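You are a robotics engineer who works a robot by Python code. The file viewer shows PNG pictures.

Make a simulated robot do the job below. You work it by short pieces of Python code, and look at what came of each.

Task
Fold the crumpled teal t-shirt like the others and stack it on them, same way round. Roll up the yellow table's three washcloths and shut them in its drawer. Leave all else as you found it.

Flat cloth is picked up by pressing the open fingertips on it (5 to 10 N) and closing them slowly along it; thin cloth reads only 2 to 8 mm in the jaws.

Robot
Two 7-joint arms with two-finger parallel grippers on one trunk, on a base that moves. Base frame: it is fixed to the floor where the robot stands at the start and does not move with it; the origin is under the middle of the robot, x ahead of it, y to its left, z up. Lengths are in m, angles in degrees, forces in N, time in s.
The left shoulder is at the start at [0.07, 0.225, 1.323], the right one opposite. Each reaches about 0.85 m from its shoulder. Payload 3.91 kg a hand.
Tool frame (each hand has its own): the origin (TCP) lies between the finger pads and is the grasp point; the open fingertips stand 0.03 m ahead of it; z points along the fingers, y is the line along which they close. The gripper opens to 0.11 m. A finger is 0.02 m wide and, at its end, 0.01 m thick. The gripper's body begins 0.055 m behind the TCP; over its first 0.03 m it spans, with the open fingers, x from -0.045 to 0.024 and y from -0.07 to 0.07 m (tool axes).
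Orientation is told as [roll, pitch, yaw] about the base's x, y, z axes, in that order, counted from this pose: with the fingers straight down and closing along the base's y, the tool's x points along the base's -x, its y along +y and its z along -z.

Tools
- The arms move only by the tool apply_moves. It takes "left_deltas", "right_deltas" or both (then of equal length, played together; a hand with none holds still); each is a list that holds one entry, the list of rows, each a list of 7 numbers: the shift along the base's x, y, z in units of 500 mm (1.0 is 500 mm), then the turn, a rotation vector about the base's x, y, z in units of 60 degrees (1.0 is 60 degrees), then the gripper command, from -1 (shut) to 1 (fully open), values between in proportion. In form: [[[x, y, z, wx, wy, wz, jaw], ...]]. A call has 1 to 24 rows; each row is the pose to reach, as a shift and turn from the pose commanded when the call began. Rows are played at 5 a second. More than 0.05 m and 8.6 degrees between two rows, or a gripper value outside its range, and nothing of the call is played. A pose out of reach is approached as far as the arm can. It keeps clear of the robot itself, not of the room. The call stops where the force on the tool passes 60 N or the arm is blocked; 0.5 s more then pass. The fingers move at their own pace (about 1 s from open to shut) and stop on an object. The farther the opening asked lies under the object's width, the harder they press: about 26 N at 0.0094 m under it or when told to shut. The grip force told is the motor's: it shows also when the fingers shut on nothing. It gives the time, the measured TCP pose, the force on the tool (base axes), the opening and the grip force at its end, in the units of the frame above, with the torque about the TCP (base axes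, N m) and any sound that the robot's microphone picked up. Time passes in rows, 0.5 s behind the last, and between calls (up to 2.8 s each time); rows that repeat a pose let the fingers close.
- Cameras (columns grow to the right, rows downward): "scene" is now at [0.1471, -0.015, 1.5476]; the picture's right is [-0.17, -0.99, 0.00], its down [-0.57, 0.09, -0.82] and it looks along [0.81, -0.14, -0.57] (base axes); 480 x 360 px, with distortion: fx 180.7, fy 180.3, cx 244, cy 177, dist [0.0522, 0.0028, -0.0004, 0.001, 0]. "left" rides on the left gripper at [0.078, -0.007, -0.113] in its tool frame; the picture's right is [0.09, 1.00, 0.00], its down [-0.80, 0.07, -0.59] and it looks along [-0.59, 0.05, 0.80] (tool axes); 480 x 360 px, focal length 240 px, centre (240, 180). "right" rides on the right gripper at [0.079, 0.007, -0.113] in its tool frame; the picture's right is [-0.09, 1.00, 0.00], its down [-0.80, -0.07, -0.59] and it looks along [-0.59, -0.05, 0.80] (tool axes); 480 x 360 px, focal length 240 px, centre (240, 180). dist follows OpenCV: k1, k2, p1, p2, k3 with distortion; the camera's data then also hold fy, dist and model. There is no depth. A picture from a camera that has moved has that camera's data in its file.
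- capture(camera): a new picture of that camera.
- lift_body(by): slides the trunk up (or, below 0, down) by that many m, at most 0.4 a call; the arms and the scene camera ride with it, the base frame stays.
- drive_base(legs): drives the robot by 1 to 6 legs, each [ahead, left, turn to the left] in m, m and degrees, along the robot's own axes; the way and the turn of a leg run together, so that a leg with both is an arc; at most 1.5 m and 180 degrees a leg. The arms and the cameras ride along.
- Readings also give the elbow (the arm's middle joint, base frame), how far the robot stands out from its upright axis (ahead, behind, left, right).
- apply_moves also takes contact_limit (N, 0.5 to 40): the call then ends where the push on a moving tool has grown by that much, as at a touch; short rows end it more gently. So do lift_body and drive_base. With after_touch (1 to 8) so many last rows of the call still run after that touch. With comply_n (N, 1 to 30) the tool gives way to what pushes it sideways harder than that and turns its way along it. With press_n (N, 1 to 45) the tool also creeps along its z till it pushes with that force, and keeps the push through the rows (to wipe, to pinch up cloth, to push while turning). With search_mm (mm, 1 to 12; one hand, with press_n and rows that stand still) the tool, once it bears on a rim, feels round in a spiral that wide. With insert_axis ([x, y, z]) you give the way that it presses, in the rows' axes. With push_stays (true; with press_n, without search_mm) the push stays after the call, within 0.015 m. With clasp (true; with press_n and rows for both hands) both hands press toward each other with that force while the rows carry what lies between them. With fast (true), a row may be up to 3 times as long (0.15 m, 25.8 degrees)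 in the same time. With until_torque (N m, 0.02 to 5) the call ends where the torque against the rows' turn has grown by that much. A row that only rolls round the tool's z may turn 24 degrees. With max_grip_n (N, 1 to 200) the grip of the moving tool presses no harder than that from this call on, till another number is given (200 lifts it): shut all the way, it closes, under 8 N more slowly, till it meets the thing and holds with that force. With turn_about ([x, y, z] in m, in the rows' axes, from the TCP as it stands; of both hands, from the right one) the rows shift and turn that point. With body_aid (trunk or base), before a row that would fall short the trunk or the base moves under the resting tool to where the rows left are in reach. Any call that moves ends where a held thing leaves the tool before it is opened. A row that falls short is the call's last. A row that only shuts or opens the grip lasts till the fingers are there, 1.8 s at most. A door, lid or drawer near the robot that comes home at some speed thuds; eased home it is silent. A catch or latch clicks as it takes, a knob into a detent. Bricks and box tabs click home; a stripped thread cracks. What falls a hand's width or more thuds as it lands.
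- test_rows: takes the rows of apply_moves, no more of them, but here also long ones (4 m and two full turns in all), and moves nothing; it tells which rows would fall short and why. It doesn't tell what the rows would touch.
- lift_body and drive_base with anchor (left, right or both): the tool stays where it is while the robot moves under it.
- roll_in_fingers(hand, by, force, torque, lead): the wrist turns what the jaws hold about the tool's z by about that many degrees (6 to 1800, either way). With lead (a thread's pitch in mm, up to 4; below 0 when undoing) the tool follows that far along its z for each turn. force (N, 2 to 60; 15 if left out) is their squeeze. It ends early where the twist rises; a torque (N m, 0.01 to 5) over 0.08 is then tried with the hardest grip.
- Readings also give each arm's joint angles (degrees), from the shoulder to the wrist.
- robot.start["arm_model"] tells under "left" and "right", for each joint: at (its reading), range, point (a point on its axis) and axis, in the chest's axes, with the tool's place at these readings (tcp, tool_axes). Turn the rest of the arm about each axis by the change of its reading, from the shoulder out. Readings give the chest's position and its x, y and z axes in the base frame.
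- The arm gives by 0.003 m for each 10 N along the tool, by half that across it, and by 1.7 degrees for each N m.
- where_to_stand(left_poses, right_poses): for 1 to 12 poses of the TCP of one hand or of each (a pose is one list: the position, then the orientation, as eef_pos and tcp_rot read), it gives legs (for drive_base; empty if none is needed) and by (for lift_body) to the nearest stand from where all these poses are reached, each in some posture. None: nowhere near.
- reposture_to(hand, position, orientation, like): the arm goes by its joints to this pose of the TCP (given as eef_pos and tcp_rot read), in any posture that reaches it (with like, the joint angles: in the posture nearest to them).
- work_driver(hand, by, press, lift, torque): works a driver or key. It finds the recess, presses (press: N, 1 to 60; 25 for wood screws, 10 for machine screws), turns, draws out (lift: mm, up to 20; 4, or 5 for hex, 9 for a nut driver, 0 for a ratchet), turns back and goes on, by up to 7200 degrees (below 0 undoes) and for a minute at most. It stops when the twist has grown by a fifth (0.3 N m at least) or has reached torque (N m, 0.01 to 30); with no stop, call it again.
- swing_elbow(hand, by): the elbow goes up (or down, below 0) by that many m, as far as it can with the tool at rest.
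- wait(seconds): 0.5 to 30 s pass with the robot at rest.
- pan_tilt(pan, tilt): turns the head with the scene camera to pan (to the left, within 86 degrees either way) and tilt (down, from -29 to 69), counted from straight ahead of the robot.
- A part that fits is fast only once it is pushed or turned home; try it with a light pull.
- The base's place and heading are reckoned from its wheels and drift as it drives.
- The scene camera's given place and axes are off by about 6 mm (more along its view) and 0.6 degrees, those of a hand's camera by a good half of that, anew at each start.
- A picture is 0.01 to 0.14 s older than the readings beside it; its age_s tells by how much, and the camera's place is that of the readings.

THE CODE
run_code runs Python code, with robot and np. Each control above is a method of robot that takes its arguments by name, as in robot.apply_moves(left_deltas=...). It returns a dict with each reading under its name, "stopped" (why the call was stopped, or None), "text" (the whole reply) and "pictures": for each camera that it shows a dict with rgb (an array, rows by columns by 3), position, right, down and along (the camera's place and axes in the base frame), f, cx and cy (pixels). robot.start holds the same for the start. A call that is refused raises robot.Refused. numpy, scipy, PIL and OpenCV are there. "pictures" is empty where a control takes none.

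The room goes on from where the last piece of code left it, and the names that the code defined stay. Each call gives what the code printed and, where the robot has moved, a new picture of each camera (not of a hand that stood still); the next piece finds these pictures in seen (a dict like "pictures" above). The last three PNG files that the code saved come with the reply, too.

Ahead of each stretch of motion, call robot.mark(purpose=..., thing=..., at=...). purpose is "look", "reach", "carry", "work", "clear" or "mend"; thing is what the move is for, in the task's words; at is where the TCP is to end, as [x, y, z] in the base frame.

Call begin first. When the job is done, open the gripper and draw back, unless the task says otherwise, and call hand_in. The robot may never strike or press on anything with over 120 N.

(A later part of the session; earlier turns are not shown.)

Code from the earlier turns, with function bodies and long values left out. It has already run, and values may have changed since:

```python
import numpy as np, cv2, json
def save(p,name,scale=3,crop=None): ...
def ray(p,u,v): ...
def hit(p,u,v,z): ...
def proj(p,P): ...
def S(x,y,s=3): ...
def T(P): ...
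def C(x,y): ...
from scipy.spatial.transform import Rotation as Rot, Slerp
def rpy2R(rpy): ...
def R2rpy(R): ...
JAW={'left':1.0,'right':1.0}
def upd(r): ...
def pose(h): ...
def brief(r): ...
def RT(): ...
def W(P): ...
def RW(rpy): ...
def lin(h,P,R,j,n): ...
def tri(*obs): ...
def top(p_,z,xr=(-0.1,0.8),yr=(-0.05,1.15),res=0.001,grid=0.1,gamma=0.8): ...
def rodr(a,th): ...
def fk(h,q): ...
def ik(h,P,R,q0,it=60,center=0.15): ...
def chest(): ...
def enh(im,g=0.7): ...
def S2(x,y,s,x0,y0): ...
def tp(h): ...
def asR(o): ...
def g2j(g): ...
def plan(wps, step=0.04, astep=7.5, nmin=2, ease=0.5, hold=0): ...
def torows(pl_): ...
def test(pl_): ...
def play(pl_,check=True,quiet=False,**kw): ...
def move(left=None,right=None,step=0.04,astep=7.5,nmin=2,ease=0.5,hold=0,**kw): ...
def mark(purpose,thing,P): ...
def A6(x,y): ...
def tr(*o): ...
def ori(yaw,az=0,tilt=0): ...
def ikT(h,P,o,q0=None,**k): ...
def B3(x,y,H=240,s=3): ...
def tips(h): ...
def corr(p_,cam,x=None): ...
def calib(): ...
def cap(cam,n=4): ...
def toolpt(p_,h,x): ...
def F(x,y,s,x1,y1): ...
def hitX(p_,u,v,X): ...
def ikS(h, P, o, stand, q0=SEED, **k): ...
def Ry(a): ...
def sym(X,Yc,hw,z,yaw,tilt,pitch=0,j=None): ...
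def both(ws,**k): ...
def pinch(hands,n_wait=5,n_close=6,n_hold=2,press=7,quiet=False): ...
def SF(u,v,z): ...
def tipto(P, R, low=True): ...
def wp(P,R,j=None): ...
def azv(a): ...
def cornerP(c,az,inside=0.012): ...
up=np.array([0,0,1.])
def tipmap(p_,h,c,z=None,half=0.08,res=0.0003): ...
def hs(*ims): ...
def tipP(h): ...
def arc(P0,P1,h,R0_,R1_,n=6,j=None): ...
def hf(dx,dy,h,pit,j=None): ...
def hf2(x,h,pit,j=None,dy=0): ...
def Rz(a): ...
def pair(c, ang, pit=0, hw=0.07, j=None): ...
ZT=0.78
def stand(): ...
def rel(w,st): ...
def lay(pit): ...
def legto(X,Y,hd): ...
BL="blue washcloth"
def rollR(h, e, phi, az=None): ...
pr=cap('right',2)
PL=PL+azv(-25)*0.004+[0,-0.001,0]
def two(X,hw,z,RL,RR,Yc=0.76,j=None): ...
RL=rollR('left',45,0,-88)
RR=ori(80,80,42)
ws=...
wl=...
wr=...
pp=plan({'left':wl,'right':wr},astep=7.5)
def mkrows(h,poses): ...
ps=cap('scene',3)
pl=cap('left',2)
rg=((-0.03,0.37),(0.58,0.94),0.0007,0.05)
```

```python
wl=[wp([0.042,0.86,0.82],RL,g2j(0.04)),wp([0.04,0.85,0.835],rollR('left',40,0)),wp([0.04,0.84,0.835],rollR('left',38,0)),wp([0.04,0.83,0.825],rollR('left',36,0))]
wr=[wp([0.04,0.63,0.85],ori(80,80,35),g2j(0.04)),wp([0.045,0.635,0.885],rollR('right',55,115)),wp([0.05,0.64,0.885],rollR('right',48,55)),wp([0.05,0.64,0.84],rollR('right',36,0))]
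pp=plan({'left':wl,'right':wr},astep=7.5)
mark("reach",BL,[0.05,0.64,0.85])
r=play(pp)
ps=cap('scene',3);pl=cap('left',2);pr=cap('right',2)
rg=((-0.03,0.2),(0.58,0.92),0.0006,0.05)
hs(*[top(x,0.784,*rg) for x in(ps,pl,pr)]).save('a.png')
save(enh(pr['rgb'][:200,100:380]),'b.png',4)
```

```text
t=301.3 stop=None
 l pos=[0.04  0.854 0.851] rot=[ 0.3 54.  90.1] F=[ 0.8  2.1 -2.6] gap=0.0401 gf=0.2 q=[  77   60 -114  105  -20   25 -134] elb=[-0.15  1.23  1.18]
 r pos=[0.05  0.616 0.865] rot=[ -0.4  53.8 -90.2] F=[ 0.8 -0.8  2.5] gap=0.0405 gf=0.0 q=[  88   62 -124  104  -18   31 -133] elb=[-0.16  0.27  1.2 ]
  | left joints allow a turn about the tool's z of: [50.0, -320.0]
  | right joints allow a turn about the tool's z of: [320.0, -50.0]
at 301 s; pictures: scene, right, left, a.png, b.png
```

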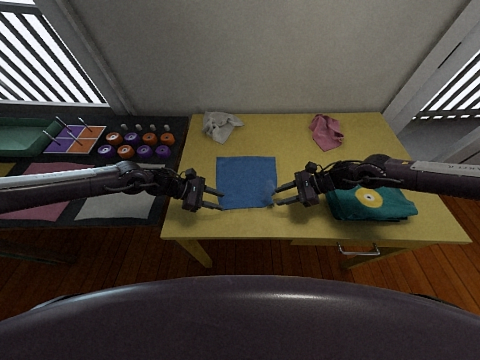

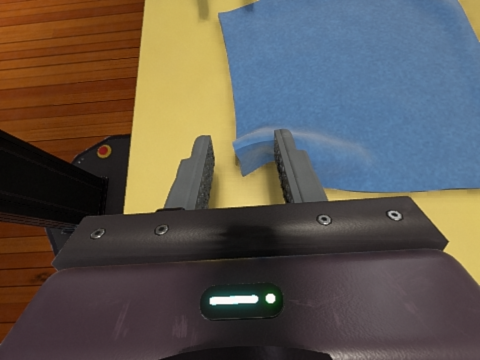

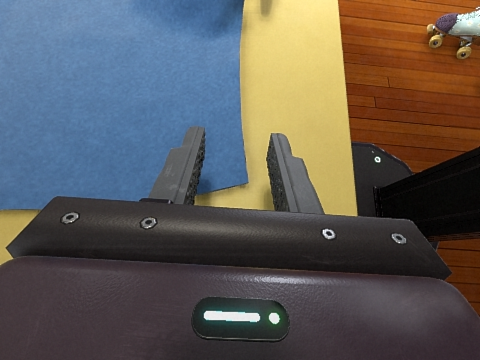

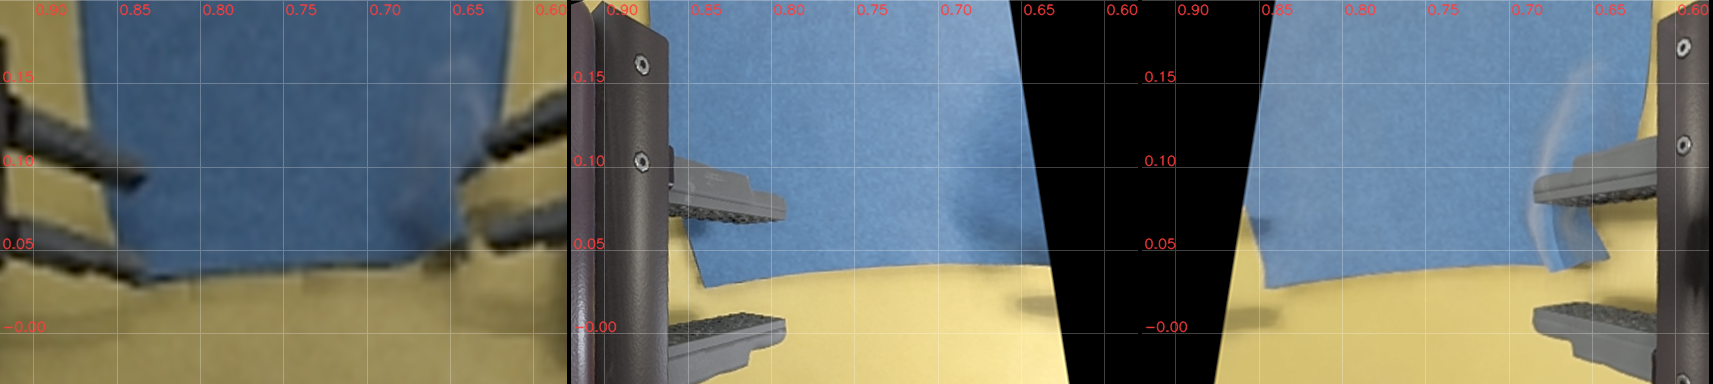

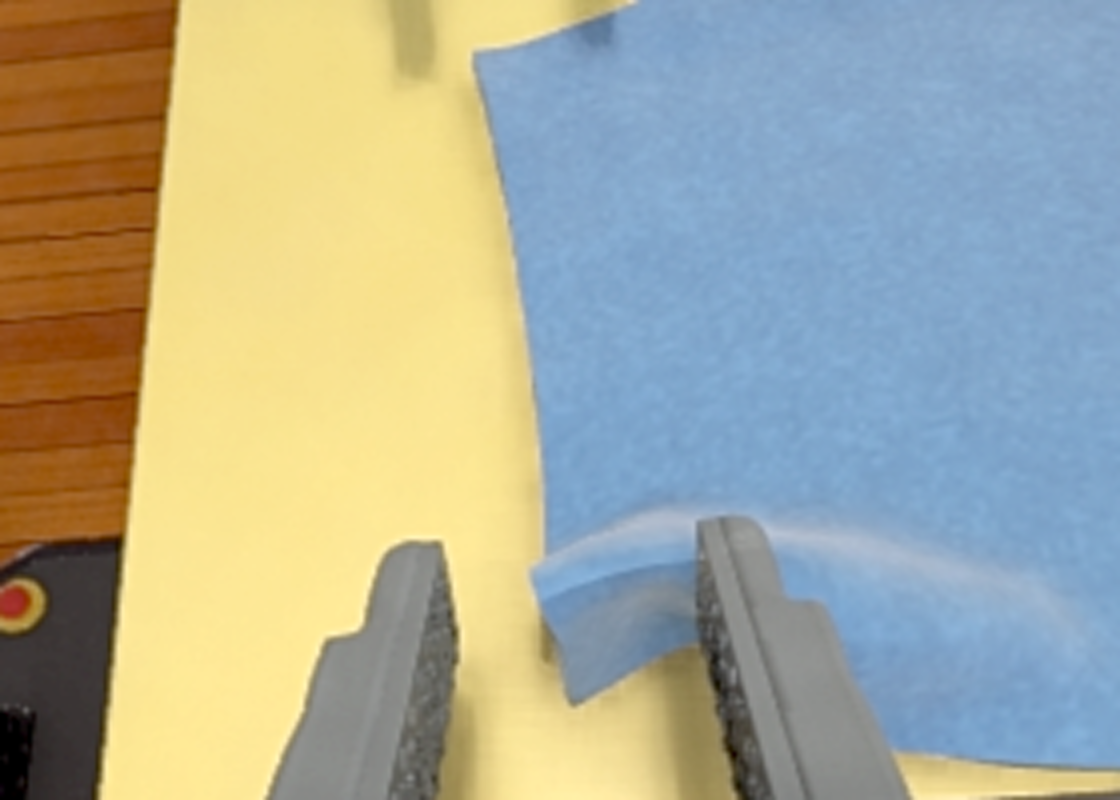

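```python
def pinch(hands,n_wait=5,n_close=6,n_hold=2,press=7,quiet=False,**kw):
    d={}
    for h in hands:
        j0=JAW[h];js=[j0]*n_wait+list(np.linspace(j0,-1,n_close+1)[1:])+[-1]*n_hold
        d[h+'_deltas']=[[[0,0,0,0,0,0,float(j)] for j in js]];JAW[h]=-1
    r=upd(robot.apply_moves(press_n=press,**d,**kw))
    if not quiet: brief(r)
    return r
RL=rollR('left',36,0);RR=rollR('right',36,0)
mark("reach",BL,[0.047,0.82,0.806])
r=move(left=[wp([0.047,0.798,ZT+0.004],RL)],right=[wp([0.042,0.652,ZT+0.012],RR)],step=0.015,quiet=True)
r=pinch(['left'],n_wait=3,n_close=6,n_hold=4,press=6,insert_axis=[0,0,-1])
mark("work",BL,[0.042,0.59,0.806])
r=move(right=[wp([0.04,0.65,ZT+0.003],RR),wp([0.036,0.61,ZT+0.003],RR),wp([0.04,0.615,ZT+0.03],RR),wp([0.045,0.645,ZT+0.032],RR)],step=0.012)
pl=cap('left',2);pr=cap('right',2)
hs(*[top(x,0.784,*rg) for x in(pl,pr)]).save('a.png')
```

```text
t=311.9 stop=None
 l pos=[0.048 0.823 0.809] rot=[-1.  54.4 89.6] F=[2.7 1.9 6.2] gap=0.0071 gf=3.4 q=[  72   51 -115   98  -14   23 -134] elb=[-0.12  1.2   1.15]
 r pos=[0.042 0.628 0.818] rot=[  0.4  53.7 -89.6] F=[-0.9 -0.6  2.9] gap=0.0405 gf=0.0 q=[  80   57 -124  100  -12   28 -134] elb=[-0.14  0.28  1.18]
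  | left joints allow a turn about the tool's z of: [50.0, -330.0]
t=314.7 stop=None
 l pos=[0.048 0.823 0.809] rot=[-1.  54.4 89.6] F=[2.6 1.7 6.2] gap=0.0071 gf=2.7 q=[  72   51 -115   98  -14   23 -134] elb=[-0.12  1.2   1.15]
 r pos=[0.045 0.621 0.838] rot=[  0.2  54.2 -89.7] F=[-0.8 -0.   1.5] gap=0.0405 gf=0.0 q=[  80   60 -121  102  -17   30 -135] elb=[-0.15  0.28  1.18]
  | right joints allow a turn about the tool's z of: [320.0, -40.0]
at 315 s; pictures: scene, right, left, a.png
```

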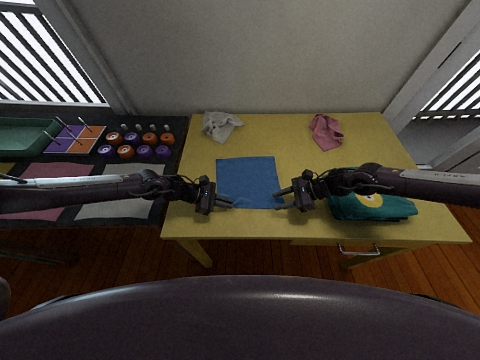

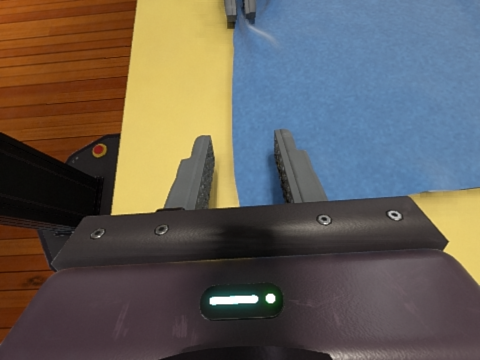

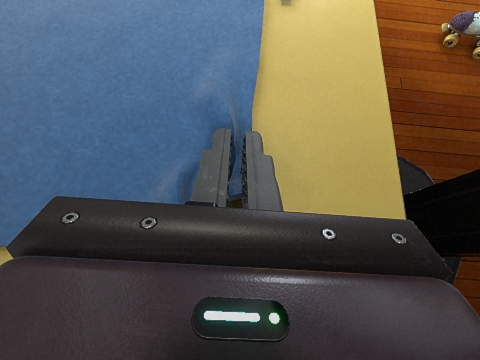

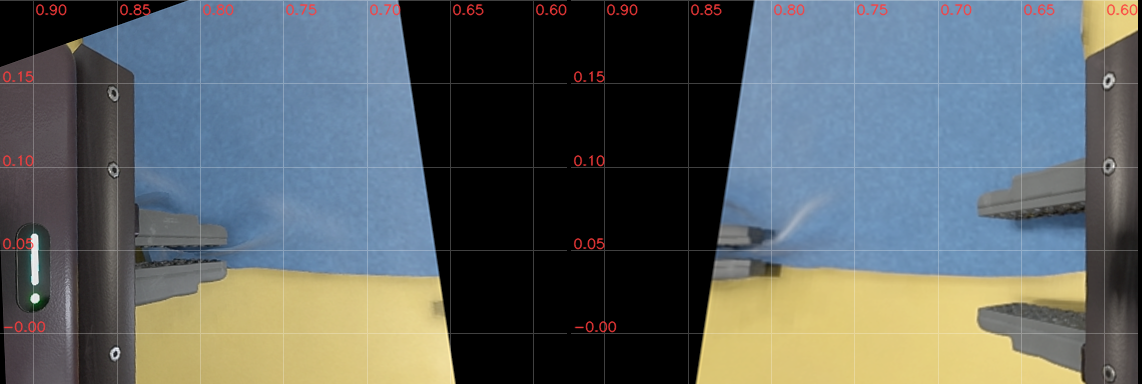

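```python
ps=cap('scene',2);print(T(hit(ps,282.5,207,0.782)))
mark("reach",BL,[0.048,0.61,0.806])
r=move(right=[wp([0.048,0.638,ZT+0.003],RR)],step=0.015,quiet=True)
r=pinch(['right'],n_wait=3,n_close=6,n_hold=3,press=6,insert_axis=[0,0,-1])
def tw(X,hw,z,e,phi,Yc,j=None):
    o=[]
    for h,s in(('left',1),('right',-1)):
        R=rollR(h,e,phi);o.append((np.array([X,Yc+s*hw,z])-0.03*R[:,2],R,j))
    return tuple(o)
Yc=0.718
ws=[tw(0.05,0.081,0.82,34,0,Yc),tw(0.07,0.083,0.89,15,-12,Yc+0.015),tw(0.10,0.085,0.92,3,-25,Yc+0.03)]
pp=both(ws,step=0.025,hold=2);print(test(pp))
mark("work",BL,ws[-1][0][0])
r=play(pp)
ps=cap('scene',3);save(enh(ps['rgb'][130:230,170:330]),'a.png',8)
```

```text
[0.041 0.606 0.782]
t=324.4 stop=None
 l pos=[0.048 0.823 0.809] rot=[-0.9 54.3 89.7] F=[2.4 1.8 5.6] gap=0.0071 gf=3.2 q=[  72   51 -115   98  -14   23 -134] elb=[-0.12  1.2   1.15]
 r pos=[0.049 0.613 0.808] rot=[ -0.4  54.2 -90.4] F=[-0.9 -1.1  5.9] gap=0.0075 gf=3.0 q=[  76   57 -121   96  -14   32 -137] elb=[-0.14  0.28  1.17]
  | right joints allow a turn about the tool's z of: [330.0, -40.0]
every row is in reach
t=327.3 stop=None
 l pos=[0.099 0.863 0.92 ] rot=[-81.8  64.9   7.3] F=[ 2.4  1.8 -2.3] gap=0.0037 gf=26.3 q=[  64   57 -104   88    9   57 -145] elb=[-0.15  1.22  1.14]
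 r pos=[0.099 0.633 0.92 ] rot=[82.6 64.8 -6.9] F=[-1.2 -0.1  1.9] gap=0.0037 gf=25.8 q=[  65   57 -106   88   12   58 -143] elb=[-0.15  0.29  1.14]
  | left joints allow a turn about the tool's z of: [60.0, -360.0]
  | right joints allow a turn about the tool's z of: [360.0, -60.0]
at 327 s; pictures: scene, right, left, a.png
```

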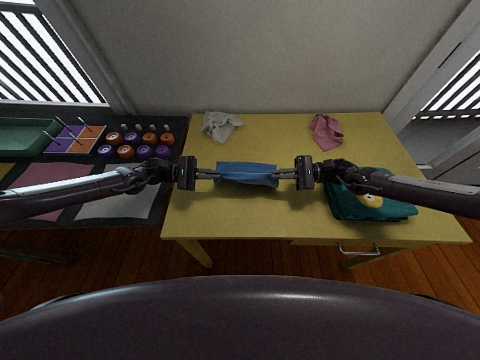

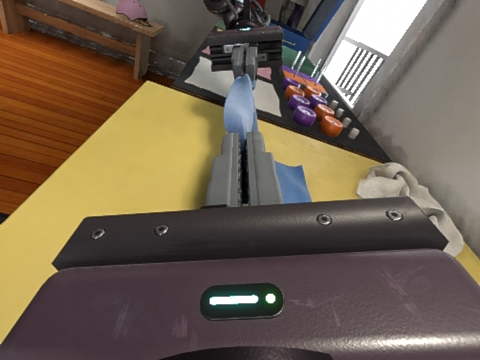

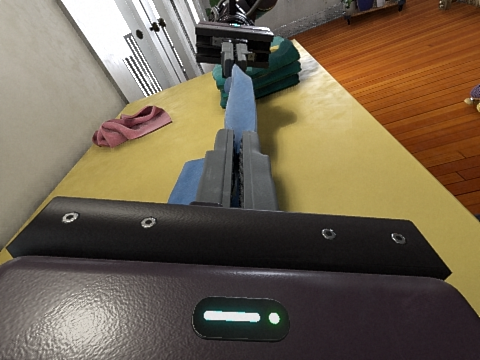

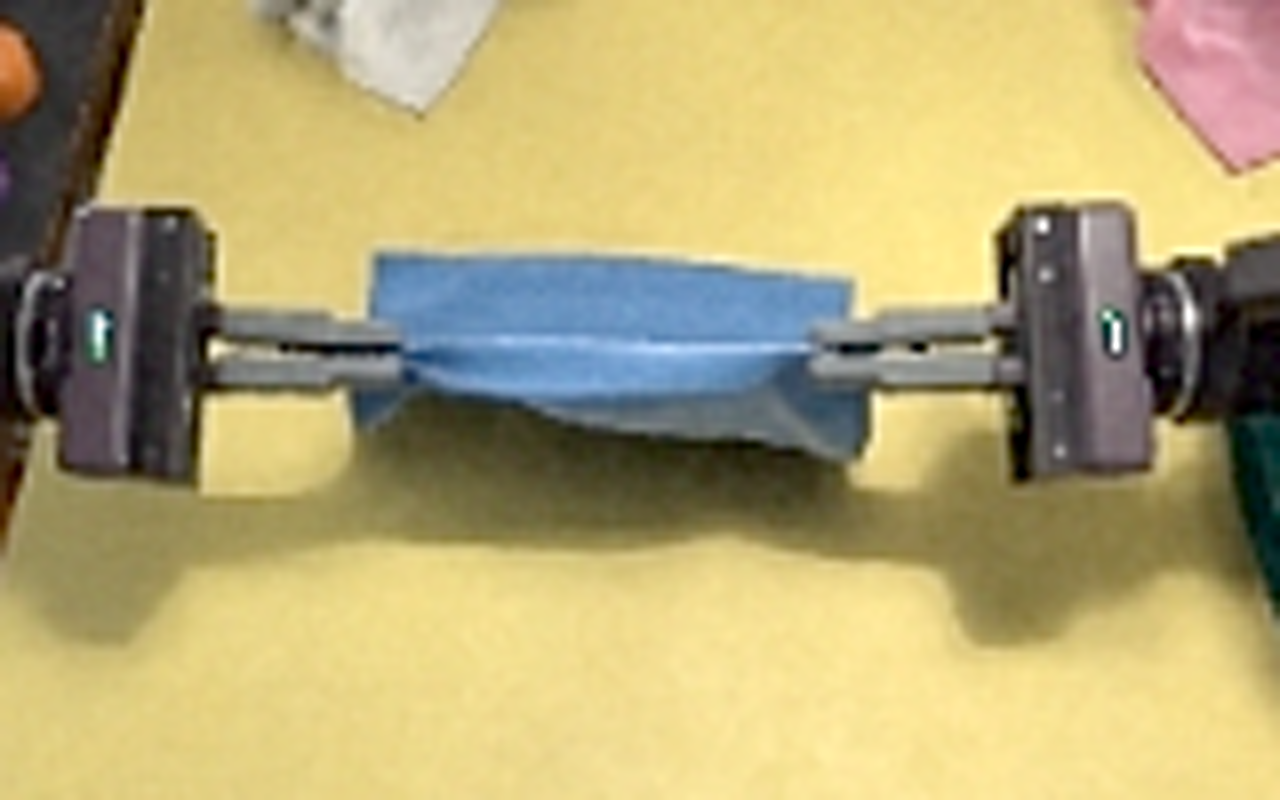

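```python
Yc=0.748
def wind(p0,p1,X0,X1,hw,z0,z1,e=3,Yc=0.748,d=8.0,hw1=None):
    n=int(np.ceil(abs(p1-p0)/d));o={'left':[],'right':[]};hw1=hw if hw1 is None else hw1
    for i in range(1,n+1):
        t=i/n;a,b=tw(X0+(X1-X0)*t,hw+(hw1-hw)*t,z0+(z1-z0)*t,e,p0+(p1-p0)*t,Yc)
        o['left'].append((a[0],a[1],JAW['left']));o['right'].append((b[0],b[1],JAW['right']))
    return o
print(test(wind(-25,330,0.10,0.14,0.085,0.92,0.90)))
mark("work",BL,[0.12,0.863,0.91])
r=play(wind(-25,160,0.10,0.12,0.085,0.92,0.91))
ps=cap('scene',3);save(enh(ps['rgb'][130:230,170:330]),'a.png',8)
```

```text
every row is in reach
t=332.6 stop=None
 l pos=[0.12  0.863 0.912] rot=[  81.2  -69.9 -171.7] F=[ 1.6  1.7 -3.3] gap=0.0034 gf=26.0 q=[ 42  49 -62  78 -39  56   9] elb=[-0.17  1.19  1.07]
 r pos=[0.121 0.633 0.911] rot=[-81.5 -69.8 171.8] F=[-1.  -1.2  0.8] gap=0.0037 gf=25.7 q=[ 42  50 -62  78 -40  57   8] elb=[-0.17  0.31  1.07]
  | left joints allow a turn about the tool's z of: [250.0, -190.0]
  | right joints allow a turn about the tool's z of: [190.0, -250.0]
at 333 s; pictures: scene, right, left, a.png
```

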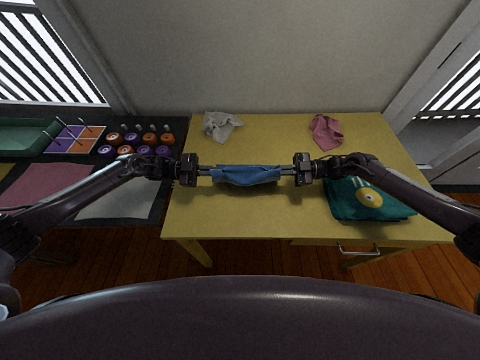

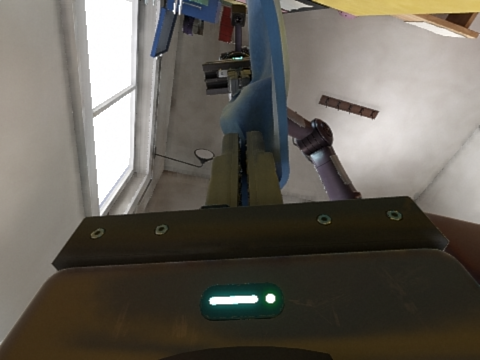

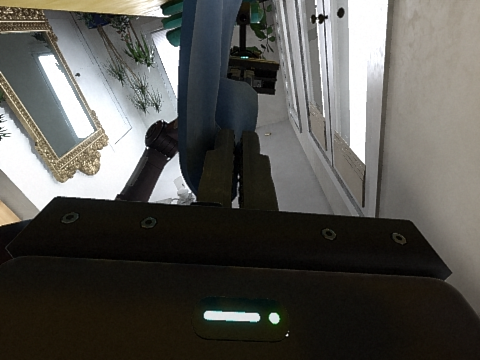

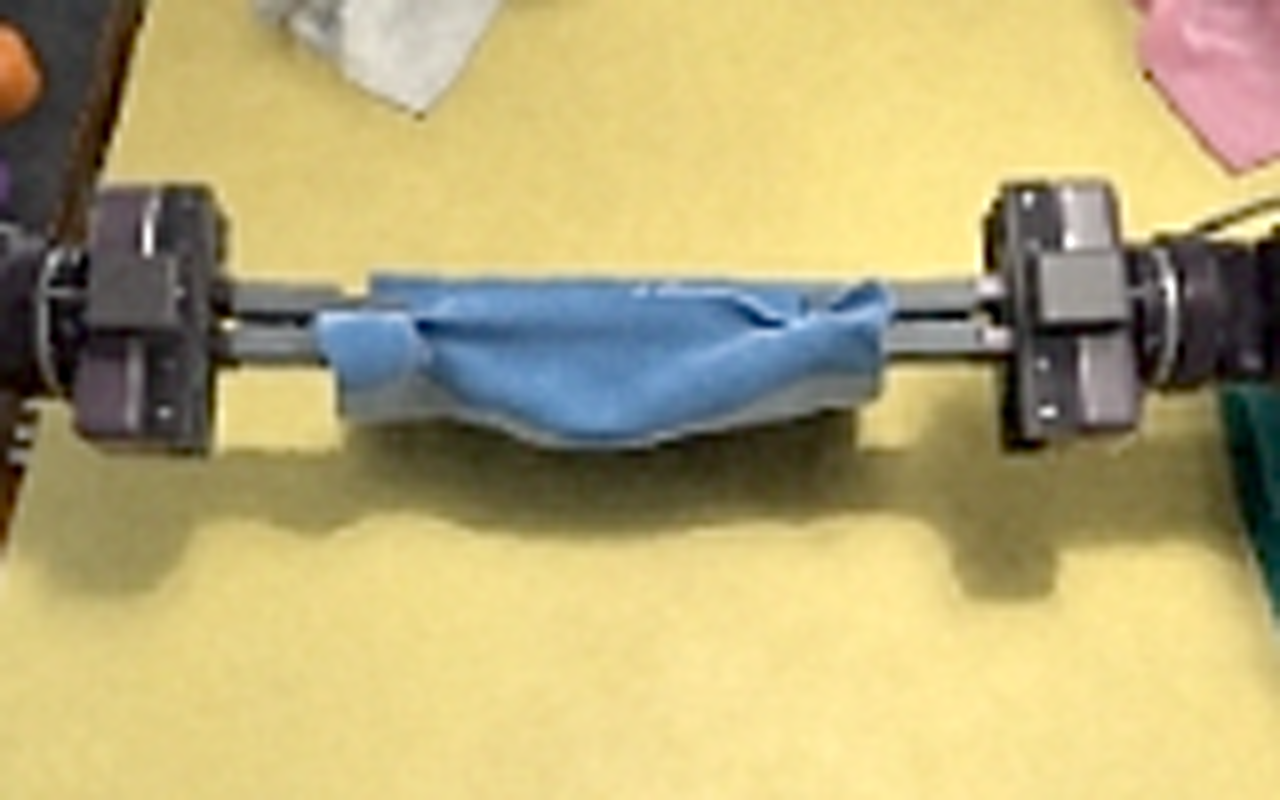

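```python
r=play(wind(160,190,0.12,0.122,0.085,0.91,0.91,hw1=0.097,d=6))
ps=cap('scene',1);a=enh(ps['rgb'][150:210,170:330])
r=play(wind(190,335,0.122,0.135,0.097,0.91,0.90))
ps=cap('scene',3);save(np.vstack([a,enh(ps['rgb'][150:210,170:330])]),'a.png',8)
```

```text
t=334.3 stop=None
 l pos=[0.122 0.871 0.912] rot=[-73.9 -79.4 -15.9] F=[ 2.6 -7.2 -2.8] gap=0.0034 gf=26.0 q=[ 39  47 -56  76 -49  56  32] elb=[-0.17  1.19  1.06]
 r pos=[0.122 0.626 0.912] rot=[ 75.2 -79.3  14.9] F=[-0.5  9.8  1.5] gap=0.0037 gf=26.0 q=[ 41  48 -58  75 -47  58  33] elb=[-0.17  0.31  1.07]
  | left joints allow a turn about the tool's z of: [280.0, -160.0]
  | right joints allow a turn about the tool's z of: [160.0, -280.0]
t=338.9 stop=None
 l pos=[0.135 0.873 0.902] rot=[-84.3  64.6   4.6] F=[  2.6 -10.9  -2.8] gap=0.0031 gf=25.5 q=[ 38  36 -42  60 -75  49 156] elb=[-0.14  1.14  1.03]
 r pos=[0.135 0.623 0.901] rot=[84.4 64.8 -4.5] F=[-1.6 13.5  2.8] gap=0.0037 gf=25.5 q=[ 39  37 -44  60 -75  51 156] elb=[-0.14  0.36  1.04]
  | left joints allow a turn about the tool's z of: [360.0, -20.0]
  | right joints allow a turn about the tool's z of: [20.0, -360.0]
at 339 s; pictures: scene, right, left, a.png
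```

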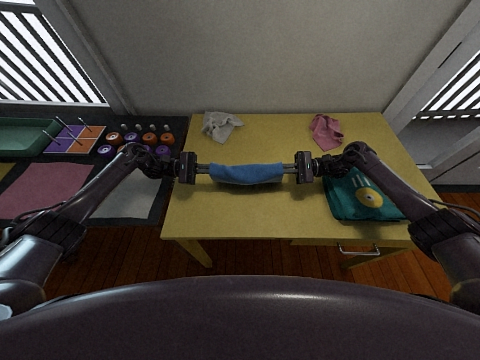

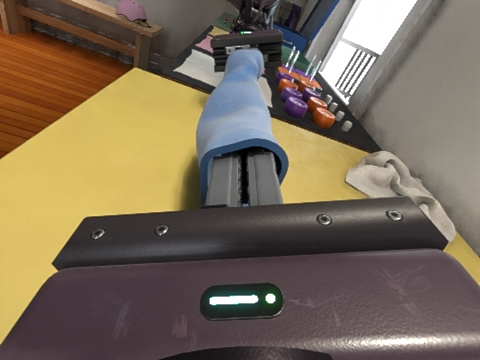

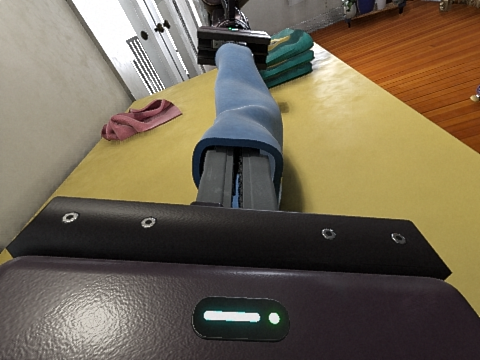

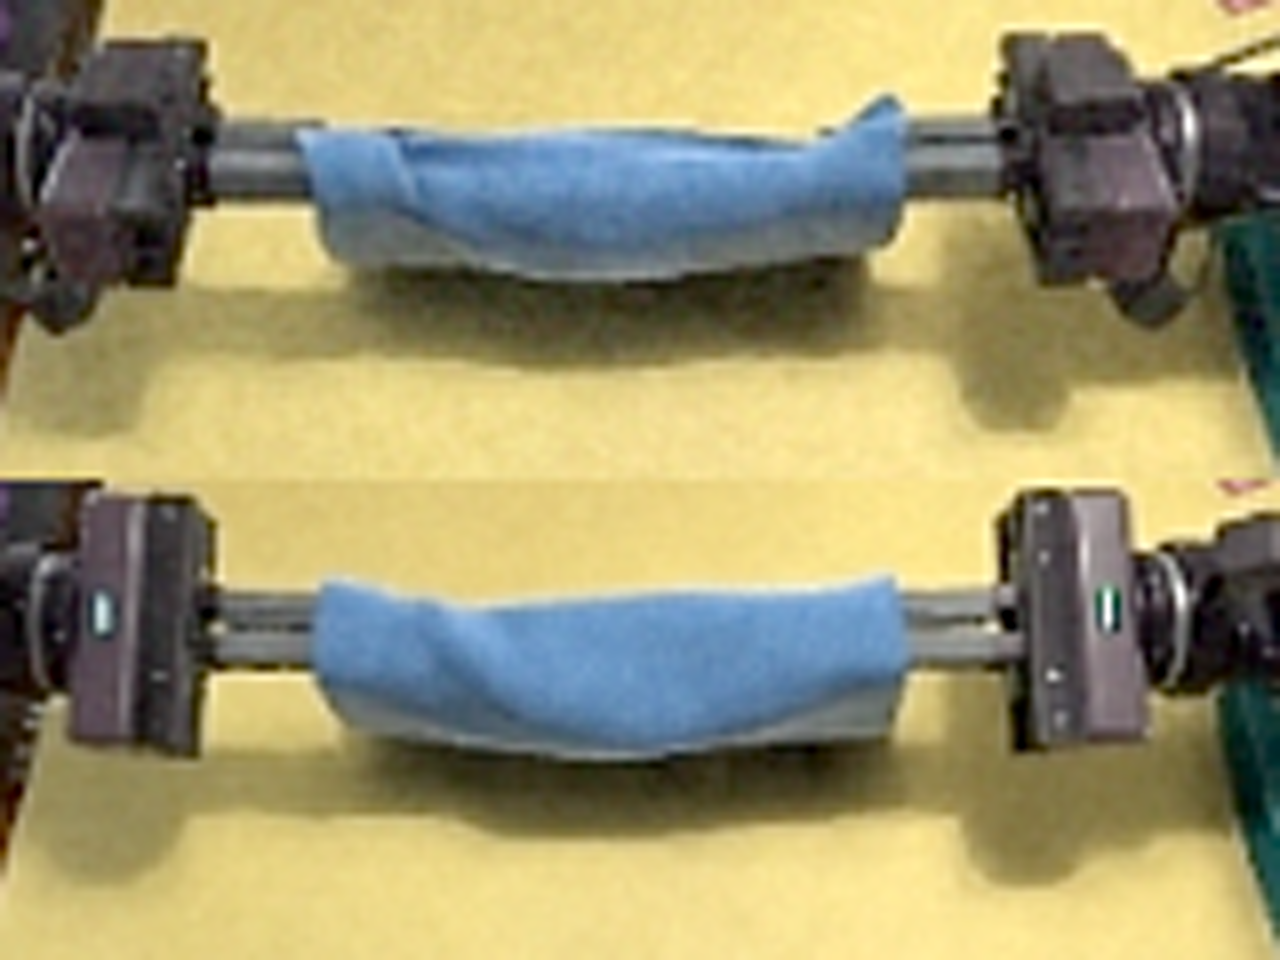

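```python
ws=[tw(0.115,0.093,0.875,8,340,Yc),tw(0.08,0.092,0.84,18,345,Yc),tw(0.05,0.091,0.812,27,348,Yc)]
pp=both(ws,step=0.018);print(test(pp))
def lowest(P,R):
    pts=[[x,y,z] for x in(-0.045,0.024) for y in(-0.07,0.07) for z in(-0.055,-0.085)]+[[0.10,y,-0.113] for y in(-.02,.02)]
    return min((P+R@np.array(q))[2] for q in pts)-ZT
print([round(lowest(*w[0][:2]),3) for w in ws])
```

```text
every row is in reach
[np.float64(0.041), np.float64(0.028), np.float64(0.018)]
at 339 s; pictures: scene
```

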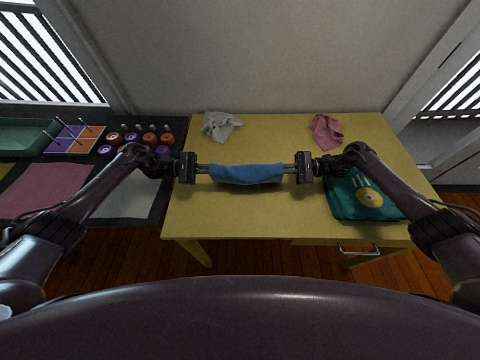

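```python
ws=[tw(0.115,0.093,0.875,13,340,Yc+0.003),tw(0.08,0.092,0.84,21,345,Yc+0.006),tw(0.05,0.091,0.81,27,348,Yc+0.008)]
mark("work",BL,ws[-1][0][0])
r=play(both(ws,step=0.018))
ps=cap('scene',3);save(enh(ps['rgb'][160:230,170:330]),'a.png',8)
```

```text
t=340.8 stop=None
 l pos=[0.05  0.875 0.824] rot=[-22.3  60.9  65.1] F=[  1.9 -10.9  -2. ] gap=0.0031 gf=24.9 q=[ 13  35 -18  84 -79  10 172] elb=[-0.24  1.14  0.98]
 r pos=[0.049 0.638 0.824] rot=[ 23.3  60.7 -63.6] F=[ 1.3 13.5  2. ] gap=0.0037 gf=26.1 q=[ 13  34 -18  84 -79   9 172] elb=[-0.24  0.36  0.98]
  | left joints allow a turn about the tool's z of: [360.0, 0.0]
  | right joints allow a turn about the tool's z of: [0.0, -360.0]
at 341 s; pictures: scene, right, left, a.png
```

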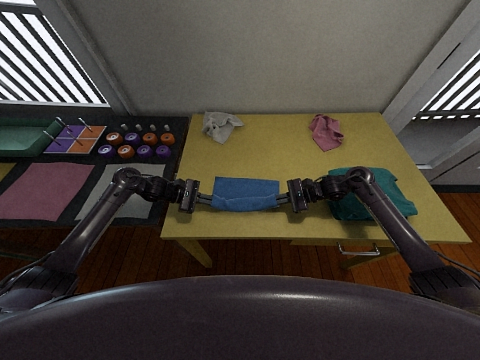

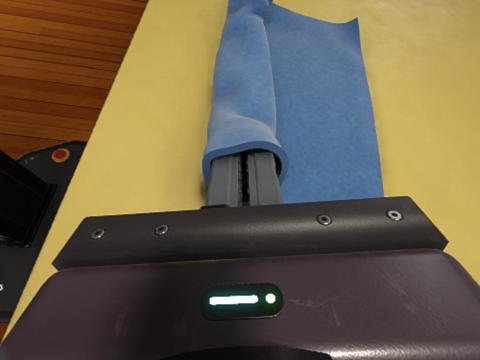

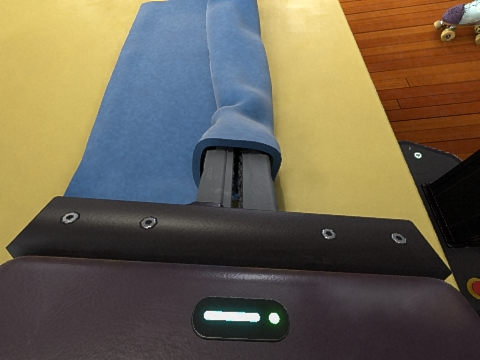

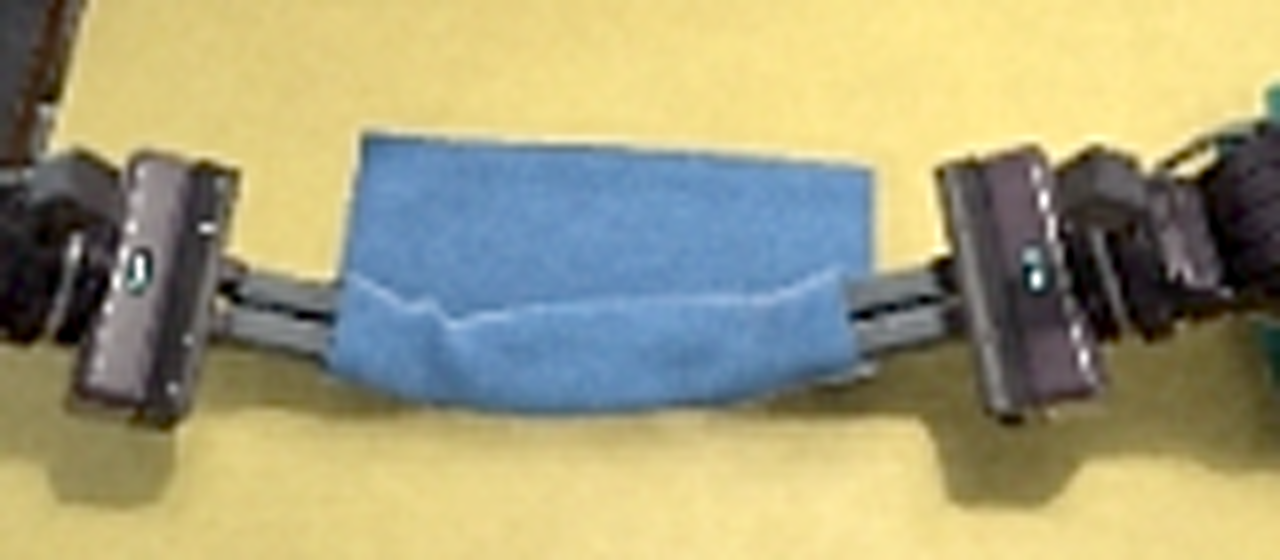

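```python
Yc=0.756
mark("clear",BL,[0.05,0.94,0.84])
r=play(both([tw(0.05,0.087,0.807,27,346,Yc,j=g2j(0.011))],nmin=4),quiet=True)
pp=both([tw(0.05,0.115,0.808,27,345,Yc),tw(0.05,0.15,0.815,27,342,Yc)],step=0.01);print(test(pp))
r=play(pp)
ps=cap('scene',3);save(enh(ps['rgb'][160:230,170:330]),'a.png',8)
```

```text
every row is in reach
t=343.9 stop=None
 l pos=[0.05  0.932 0.829] rot=[-31.1  58.1  54.3] F=[ 2.5  1.  -2.6] gap=0.0112 gf=0.0 q=[ 18  48 -28  83 -74  25 167] elb=[-0.23  1.2   1.03]
 r pos=[0.051 0.58  0.829] rot=[ 31.   58.  -54.3] F=[-0.9  0.7  2.2] gap=0.0109 gf=0.0 q=[ 17  46 -26  83 -75  22 167] elb=[-0.23  0.32  1.02]
  | left joints allow a turn about the tool's z of: [360.0, -10.0]
  | right joints allow a turn about the tool's z of: [10.0, -360.0]
at 344 s; pictures: scene, right, left, a.png
```

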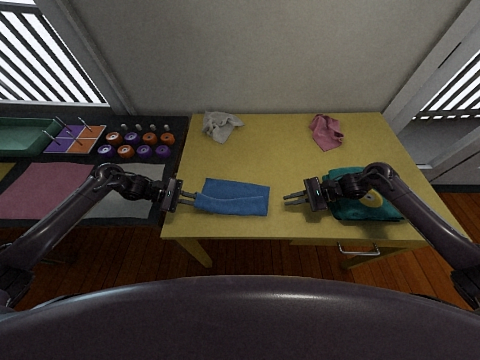

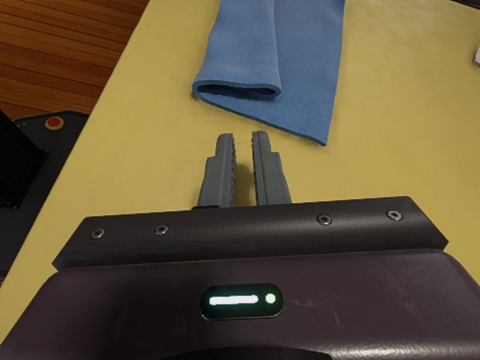

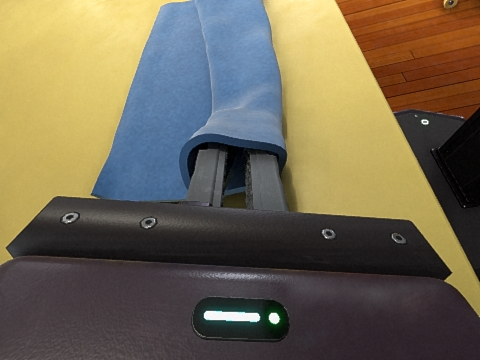

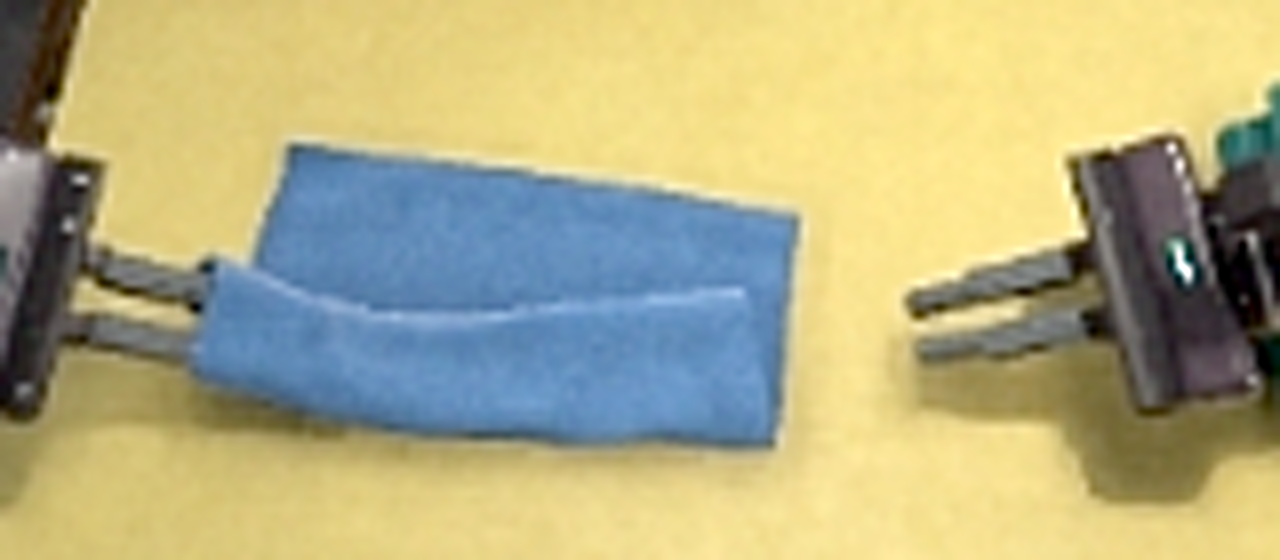

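```python
cL=T(hit(ps,*S2(290,144,8,170,160),0.783));cR=T(hit(ps,*S2(798,214,8,170,160),0.783));print(cL,cR)
def seq(h,items):
    # items: (tip position, e, phi, az); interpolates phi through any number of turns
    return [wp(P,rollR(h,e,phi,az),j) for P,e,phi,az,j in items]
edge=np.degrees(np.arctan2(*(cL-cR)[1::-1]));print(edge)
PR=cR+azv(edge)*0.008+azv(edge+90)*0.012;PR[2]=ZT
wr=seq('right',[([0.055,0.60,0.86],38,325,90,g2j(0.02)),([0.07,0.61,0.885],48,250,90,None),([0.085,0.62,0.885],50,170,88,None),([0.10,0.635,0.88],48,90,85,None),(PR+[0,0,0.035],40,0,edge,g2j(0.036))])
pp=plan({'right':wr},astep=15);print(len(pp['right']),test(pp))
mark("mend",BL,PR)
r=play(pp,fast=True)
pr=cap('right',2);hs(tipmap(pr,'right',PR,0.783)).save('a.png')
```

```text
[0.178 0.913 0.783] [0.133 0.648 0.783]
80.29723501045336
26 every row is in reach
t=350.4 stop=None
 l pos=[0.05  0.933 0.829] rot=[-31.2  58.1  54.3] F=[ 2.3  1.1 -1. ] gap=0.0112 gf=0.1 q=[ 18  48 -28  83 -74  25 167] elb=[-0.23  1.2   1.03]
 r pos=[0.118 0.636 0.842] rot=[ -0.   50.1 -99.8] F=[-0.9 -0.1  3.1] gap=0.0364 gf=0.1 q=[  56   54  -80   93  -38   18 -138] elb=[-0.15  0.29  1.12]
  | right joints allow a turn about the tool's z of: [330.0, -40.0]
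at 350 s; pictures: scene, right, a.png
```

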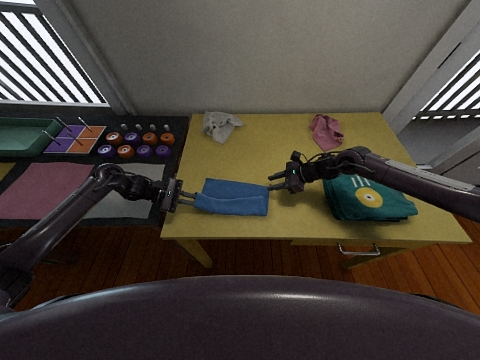

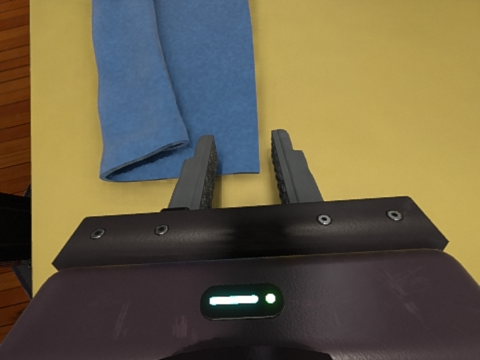

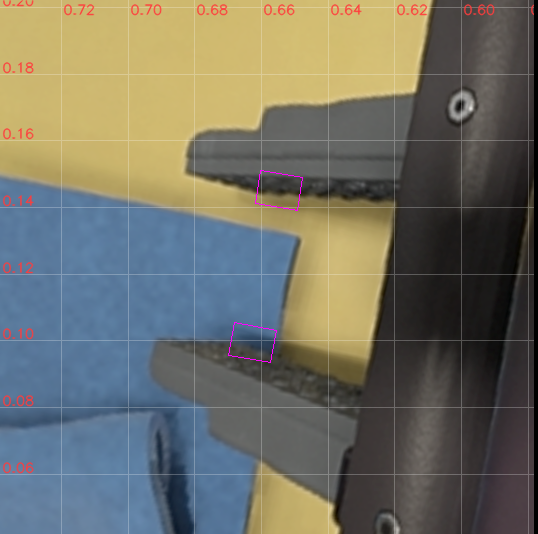

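```python
RR=rollR('right',40,0,edge);PR=PR+azv(edge)*0.009
r=move(right=[wp(PR+0.003*up,RR)],step=0.015,quiet=True)
r=pinch(['right'],n_wait=3,n_close=6,n_hold=2,press=6,insert_axis=[0,0,-1])
wl=seq('left',[([0.05,0.93,0.815],30,338,-90,g2j(0.007)),([0.052,0.985,0.83],35,332,-90,None)])
mark("mend",BL,[0.05,1.01,0.85])
r=move(left=wl,step=0.012)
ps=cap('scene',2);save(enh(ps['rgb'][160:230,150:310]),'a.png',8)
```

```text
t=354.7 stop=None
 l pos=[0.05  0.933 0.829] rot=[-31.2  58.1  54.3] F=[ 2.4  1.  -1. ] gap=0.0112 gf=0.0 q=[ 18  48 -28  82 -74  25 167] elb=[-0.23  1.2   1.03]
 r pos=[0.119 0.645 0.809] rot=[ -0.2  50.2 -99.5] F=[-0.7  0.3  5.2] gap=0.0037 gf=26.0 q=[  53   51  -82   87  -36   18 -141] elb=[-0.14  0.31  1.1 ]
  | right joints allow a turn about the tool's z of: [340.0, -60.0]
t=357.2 stop=None
 l pos=[0.052 1.009 0.854] rot=[-33.9  46.5  47.4] F=[ 2.3  0.9 -0.6] gap=0.0065 gf=0.0 q=[ 23  61 -33  85 -73  29 159] elb=[-0.23  1.23  1.08]
 r pos=[0.119 0.645 0.809] rot=[ -0.2  50.2 -99.5] F=[-0.5  0.2  5.2] gap=0.0037 gf=25.9 q=[  53   51  -82   87  -36   18 -141] elb=[-0.14  0.31  1.1 ]
  | left joints allow a turn about the tool's z of: [350.0, -10.0]
at 357 s; pictures: scene, right, left, a.png
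```

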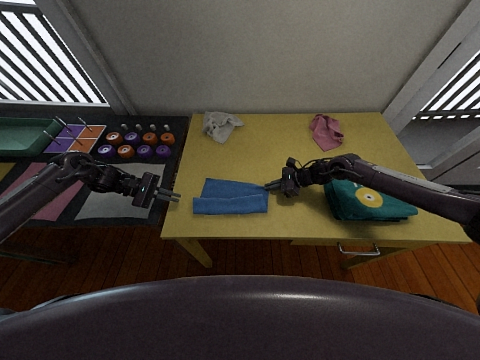

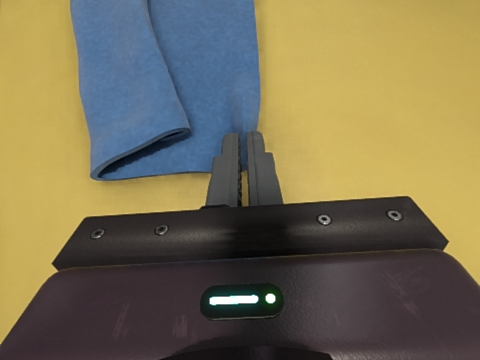

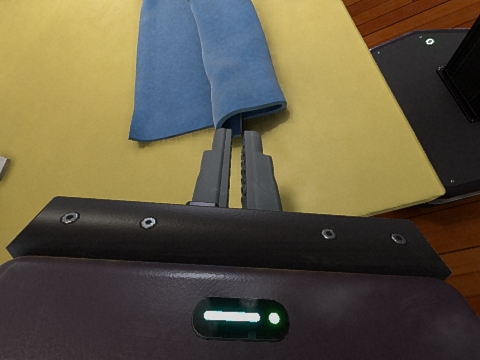

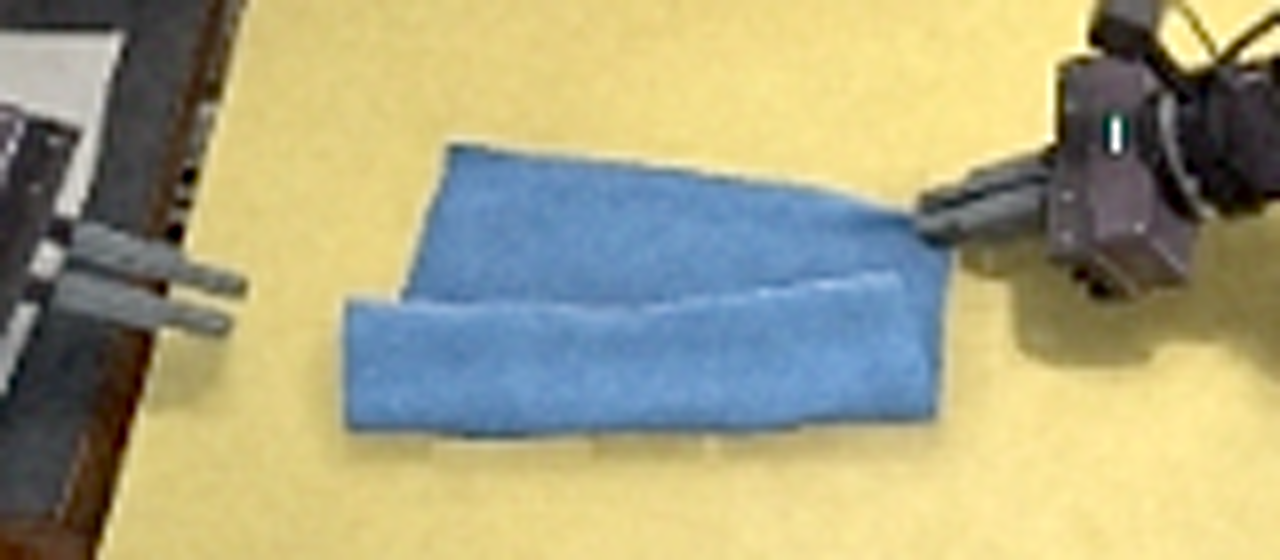

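```python
pl=cap('left',2);cL=T(hit(pl,128.5,139,0.783));print(cL)
PL=cL+azv(edge+180)*0.017+azv(edge+90)*0.012;PL[2]=ZT
wl=seq('left',[([0.07,0.98,0.885],48,260,-90,g2j(0.02)),([0.10,0.96,0.885],50,175,-92,None),([0.13,0.93,0.88],48,90,-95,None),(PL+[0,0,0.035],40,0,edge-180,g2j(0.036))])
pp=plan({'left':wl},astep=15);print(len(pp['left']),test(pp))
mark("mend",BL,PL)
r=play(pp,fast=True)
pl=cap('left',2);hs(tipmap(pl,'left',PL,0.783)).save('a.png')
```

```text
[0.182 0.902 0.783]
26 every row is in reach
t=363.4 stop=None
 l pos=[0.172 0.909 0.842] rot=[ 0.1 50.1 80.2] F=[-0.   2.5 -1.6] gap=0.0343 gf=0.0 q=[  76   38 -103   61  -49   49 -158] elb=[-0.07  1.15  1.16]
 r pos=[0.119 0.645 0.809] rot=[ -0.2  50.3 -99.5] F=[-1.7 -0.8  5.3] gap=0.0037 gf=26.1 q=[  53   51  -82   88  -36   18 -141] elb=[-0.15  0.31  1.1 ]
  | left joints allow a turn about the tool's z of: [60.0, -350.0]
at 363 s; pictures: scene, left, a.png
```

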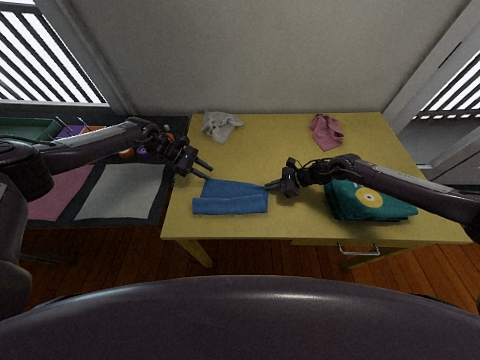

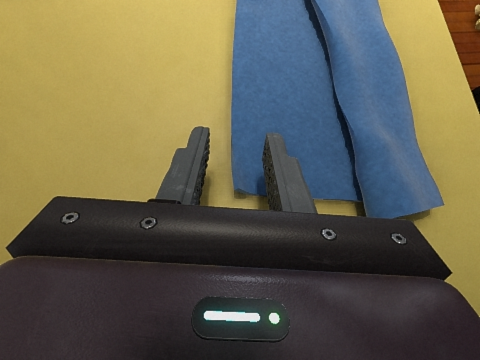

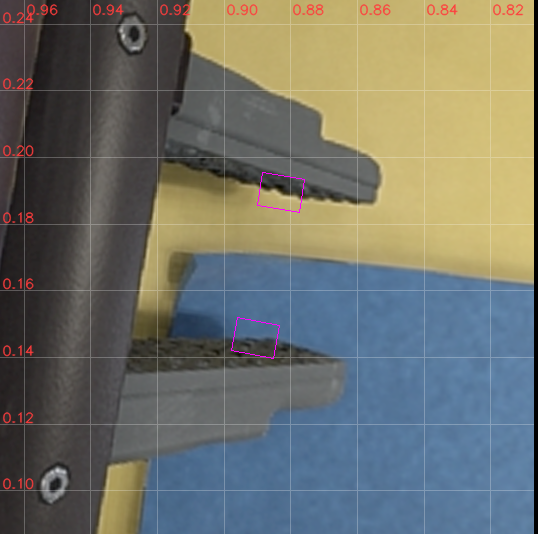

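```python
RL=rollR('left',40,0,edge-180);PL=PL+[-0.008,0.007,0]
r=move(left=[wp(PL+0.003*up,RL)],step=0.015,quiet=True)
r=pinch(['left'],n_wait=3,n_close=6,n_hold=2,press=6,insert_axis=[0,0,-1])
print(np.linalg.norm(tipP('left')-tipP('right')))
Yc=0.765
ws=[tw(0.14,0.114,0.84,36,0,Yc+0.012),tw(0.15,0.117,0.96,15,-12,Yc),tw(0.20,0.119,1.065,3,-25,Yc)]
pp=both(ws,step=0.03,hold=3);print(test(pp))
mark("work",BL,ws[-1][0][0])
r=play(pp)
ps=cap('scene',3);save(enh(ps['rgb'][70:200,160:330]),'a.png',7)
```

```text
t=367.8 stop=None
 l pos=[0.163 0.915 0.811] rot=[ 0.1 50.2 80.5] F=[-1.6  0.5  5.9] gap=0.0037 gf=26.0 q=[  74   38 -108   59  -42   50 -157] elb=[-0.07  1.14  1.15]
 r pos=[0.119 0.644 0.809] rot=[ -0.1  50.3 -99.5] F=[-0.4  0.7  5. ] gap=0.0037 gf=25.4 q=[  53   51  -82   87  -36   18 -141] elb=[-0.14  0.31  1.1 ]
  | left joints allow a turn about the tool's z of: [50.0, -360.0]
0.22818396933314133
every row is in reach
t=370.6 stop=None
 l pos=[0.2   0.914 1.063] rot=[-82.6  65.2   7. ] F=[ 3.3 -1.3 -2.9] gap=0.0027 gf=25.9 q=[  70   55  -80   76  -23   67 -148] elb=[-0.13  1.21  1.16]
 r pos=[0.2   0.616 1.064] rot=[82.2 65.  -7.5] F=[0.6 1.4 1.8] gap=0.0037 gf=25.7 q=[  65   52  -70   77  -34   62 -154] elb=[-0.13  0.3   1.14]
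  | left joints allow a turn about the tool's z of: [100.0, -360.0]
  | right joints allow a turn about the tool's z of: [360.0, -90.0]
at 371 s; pictures: scene, right, left, a.png
```

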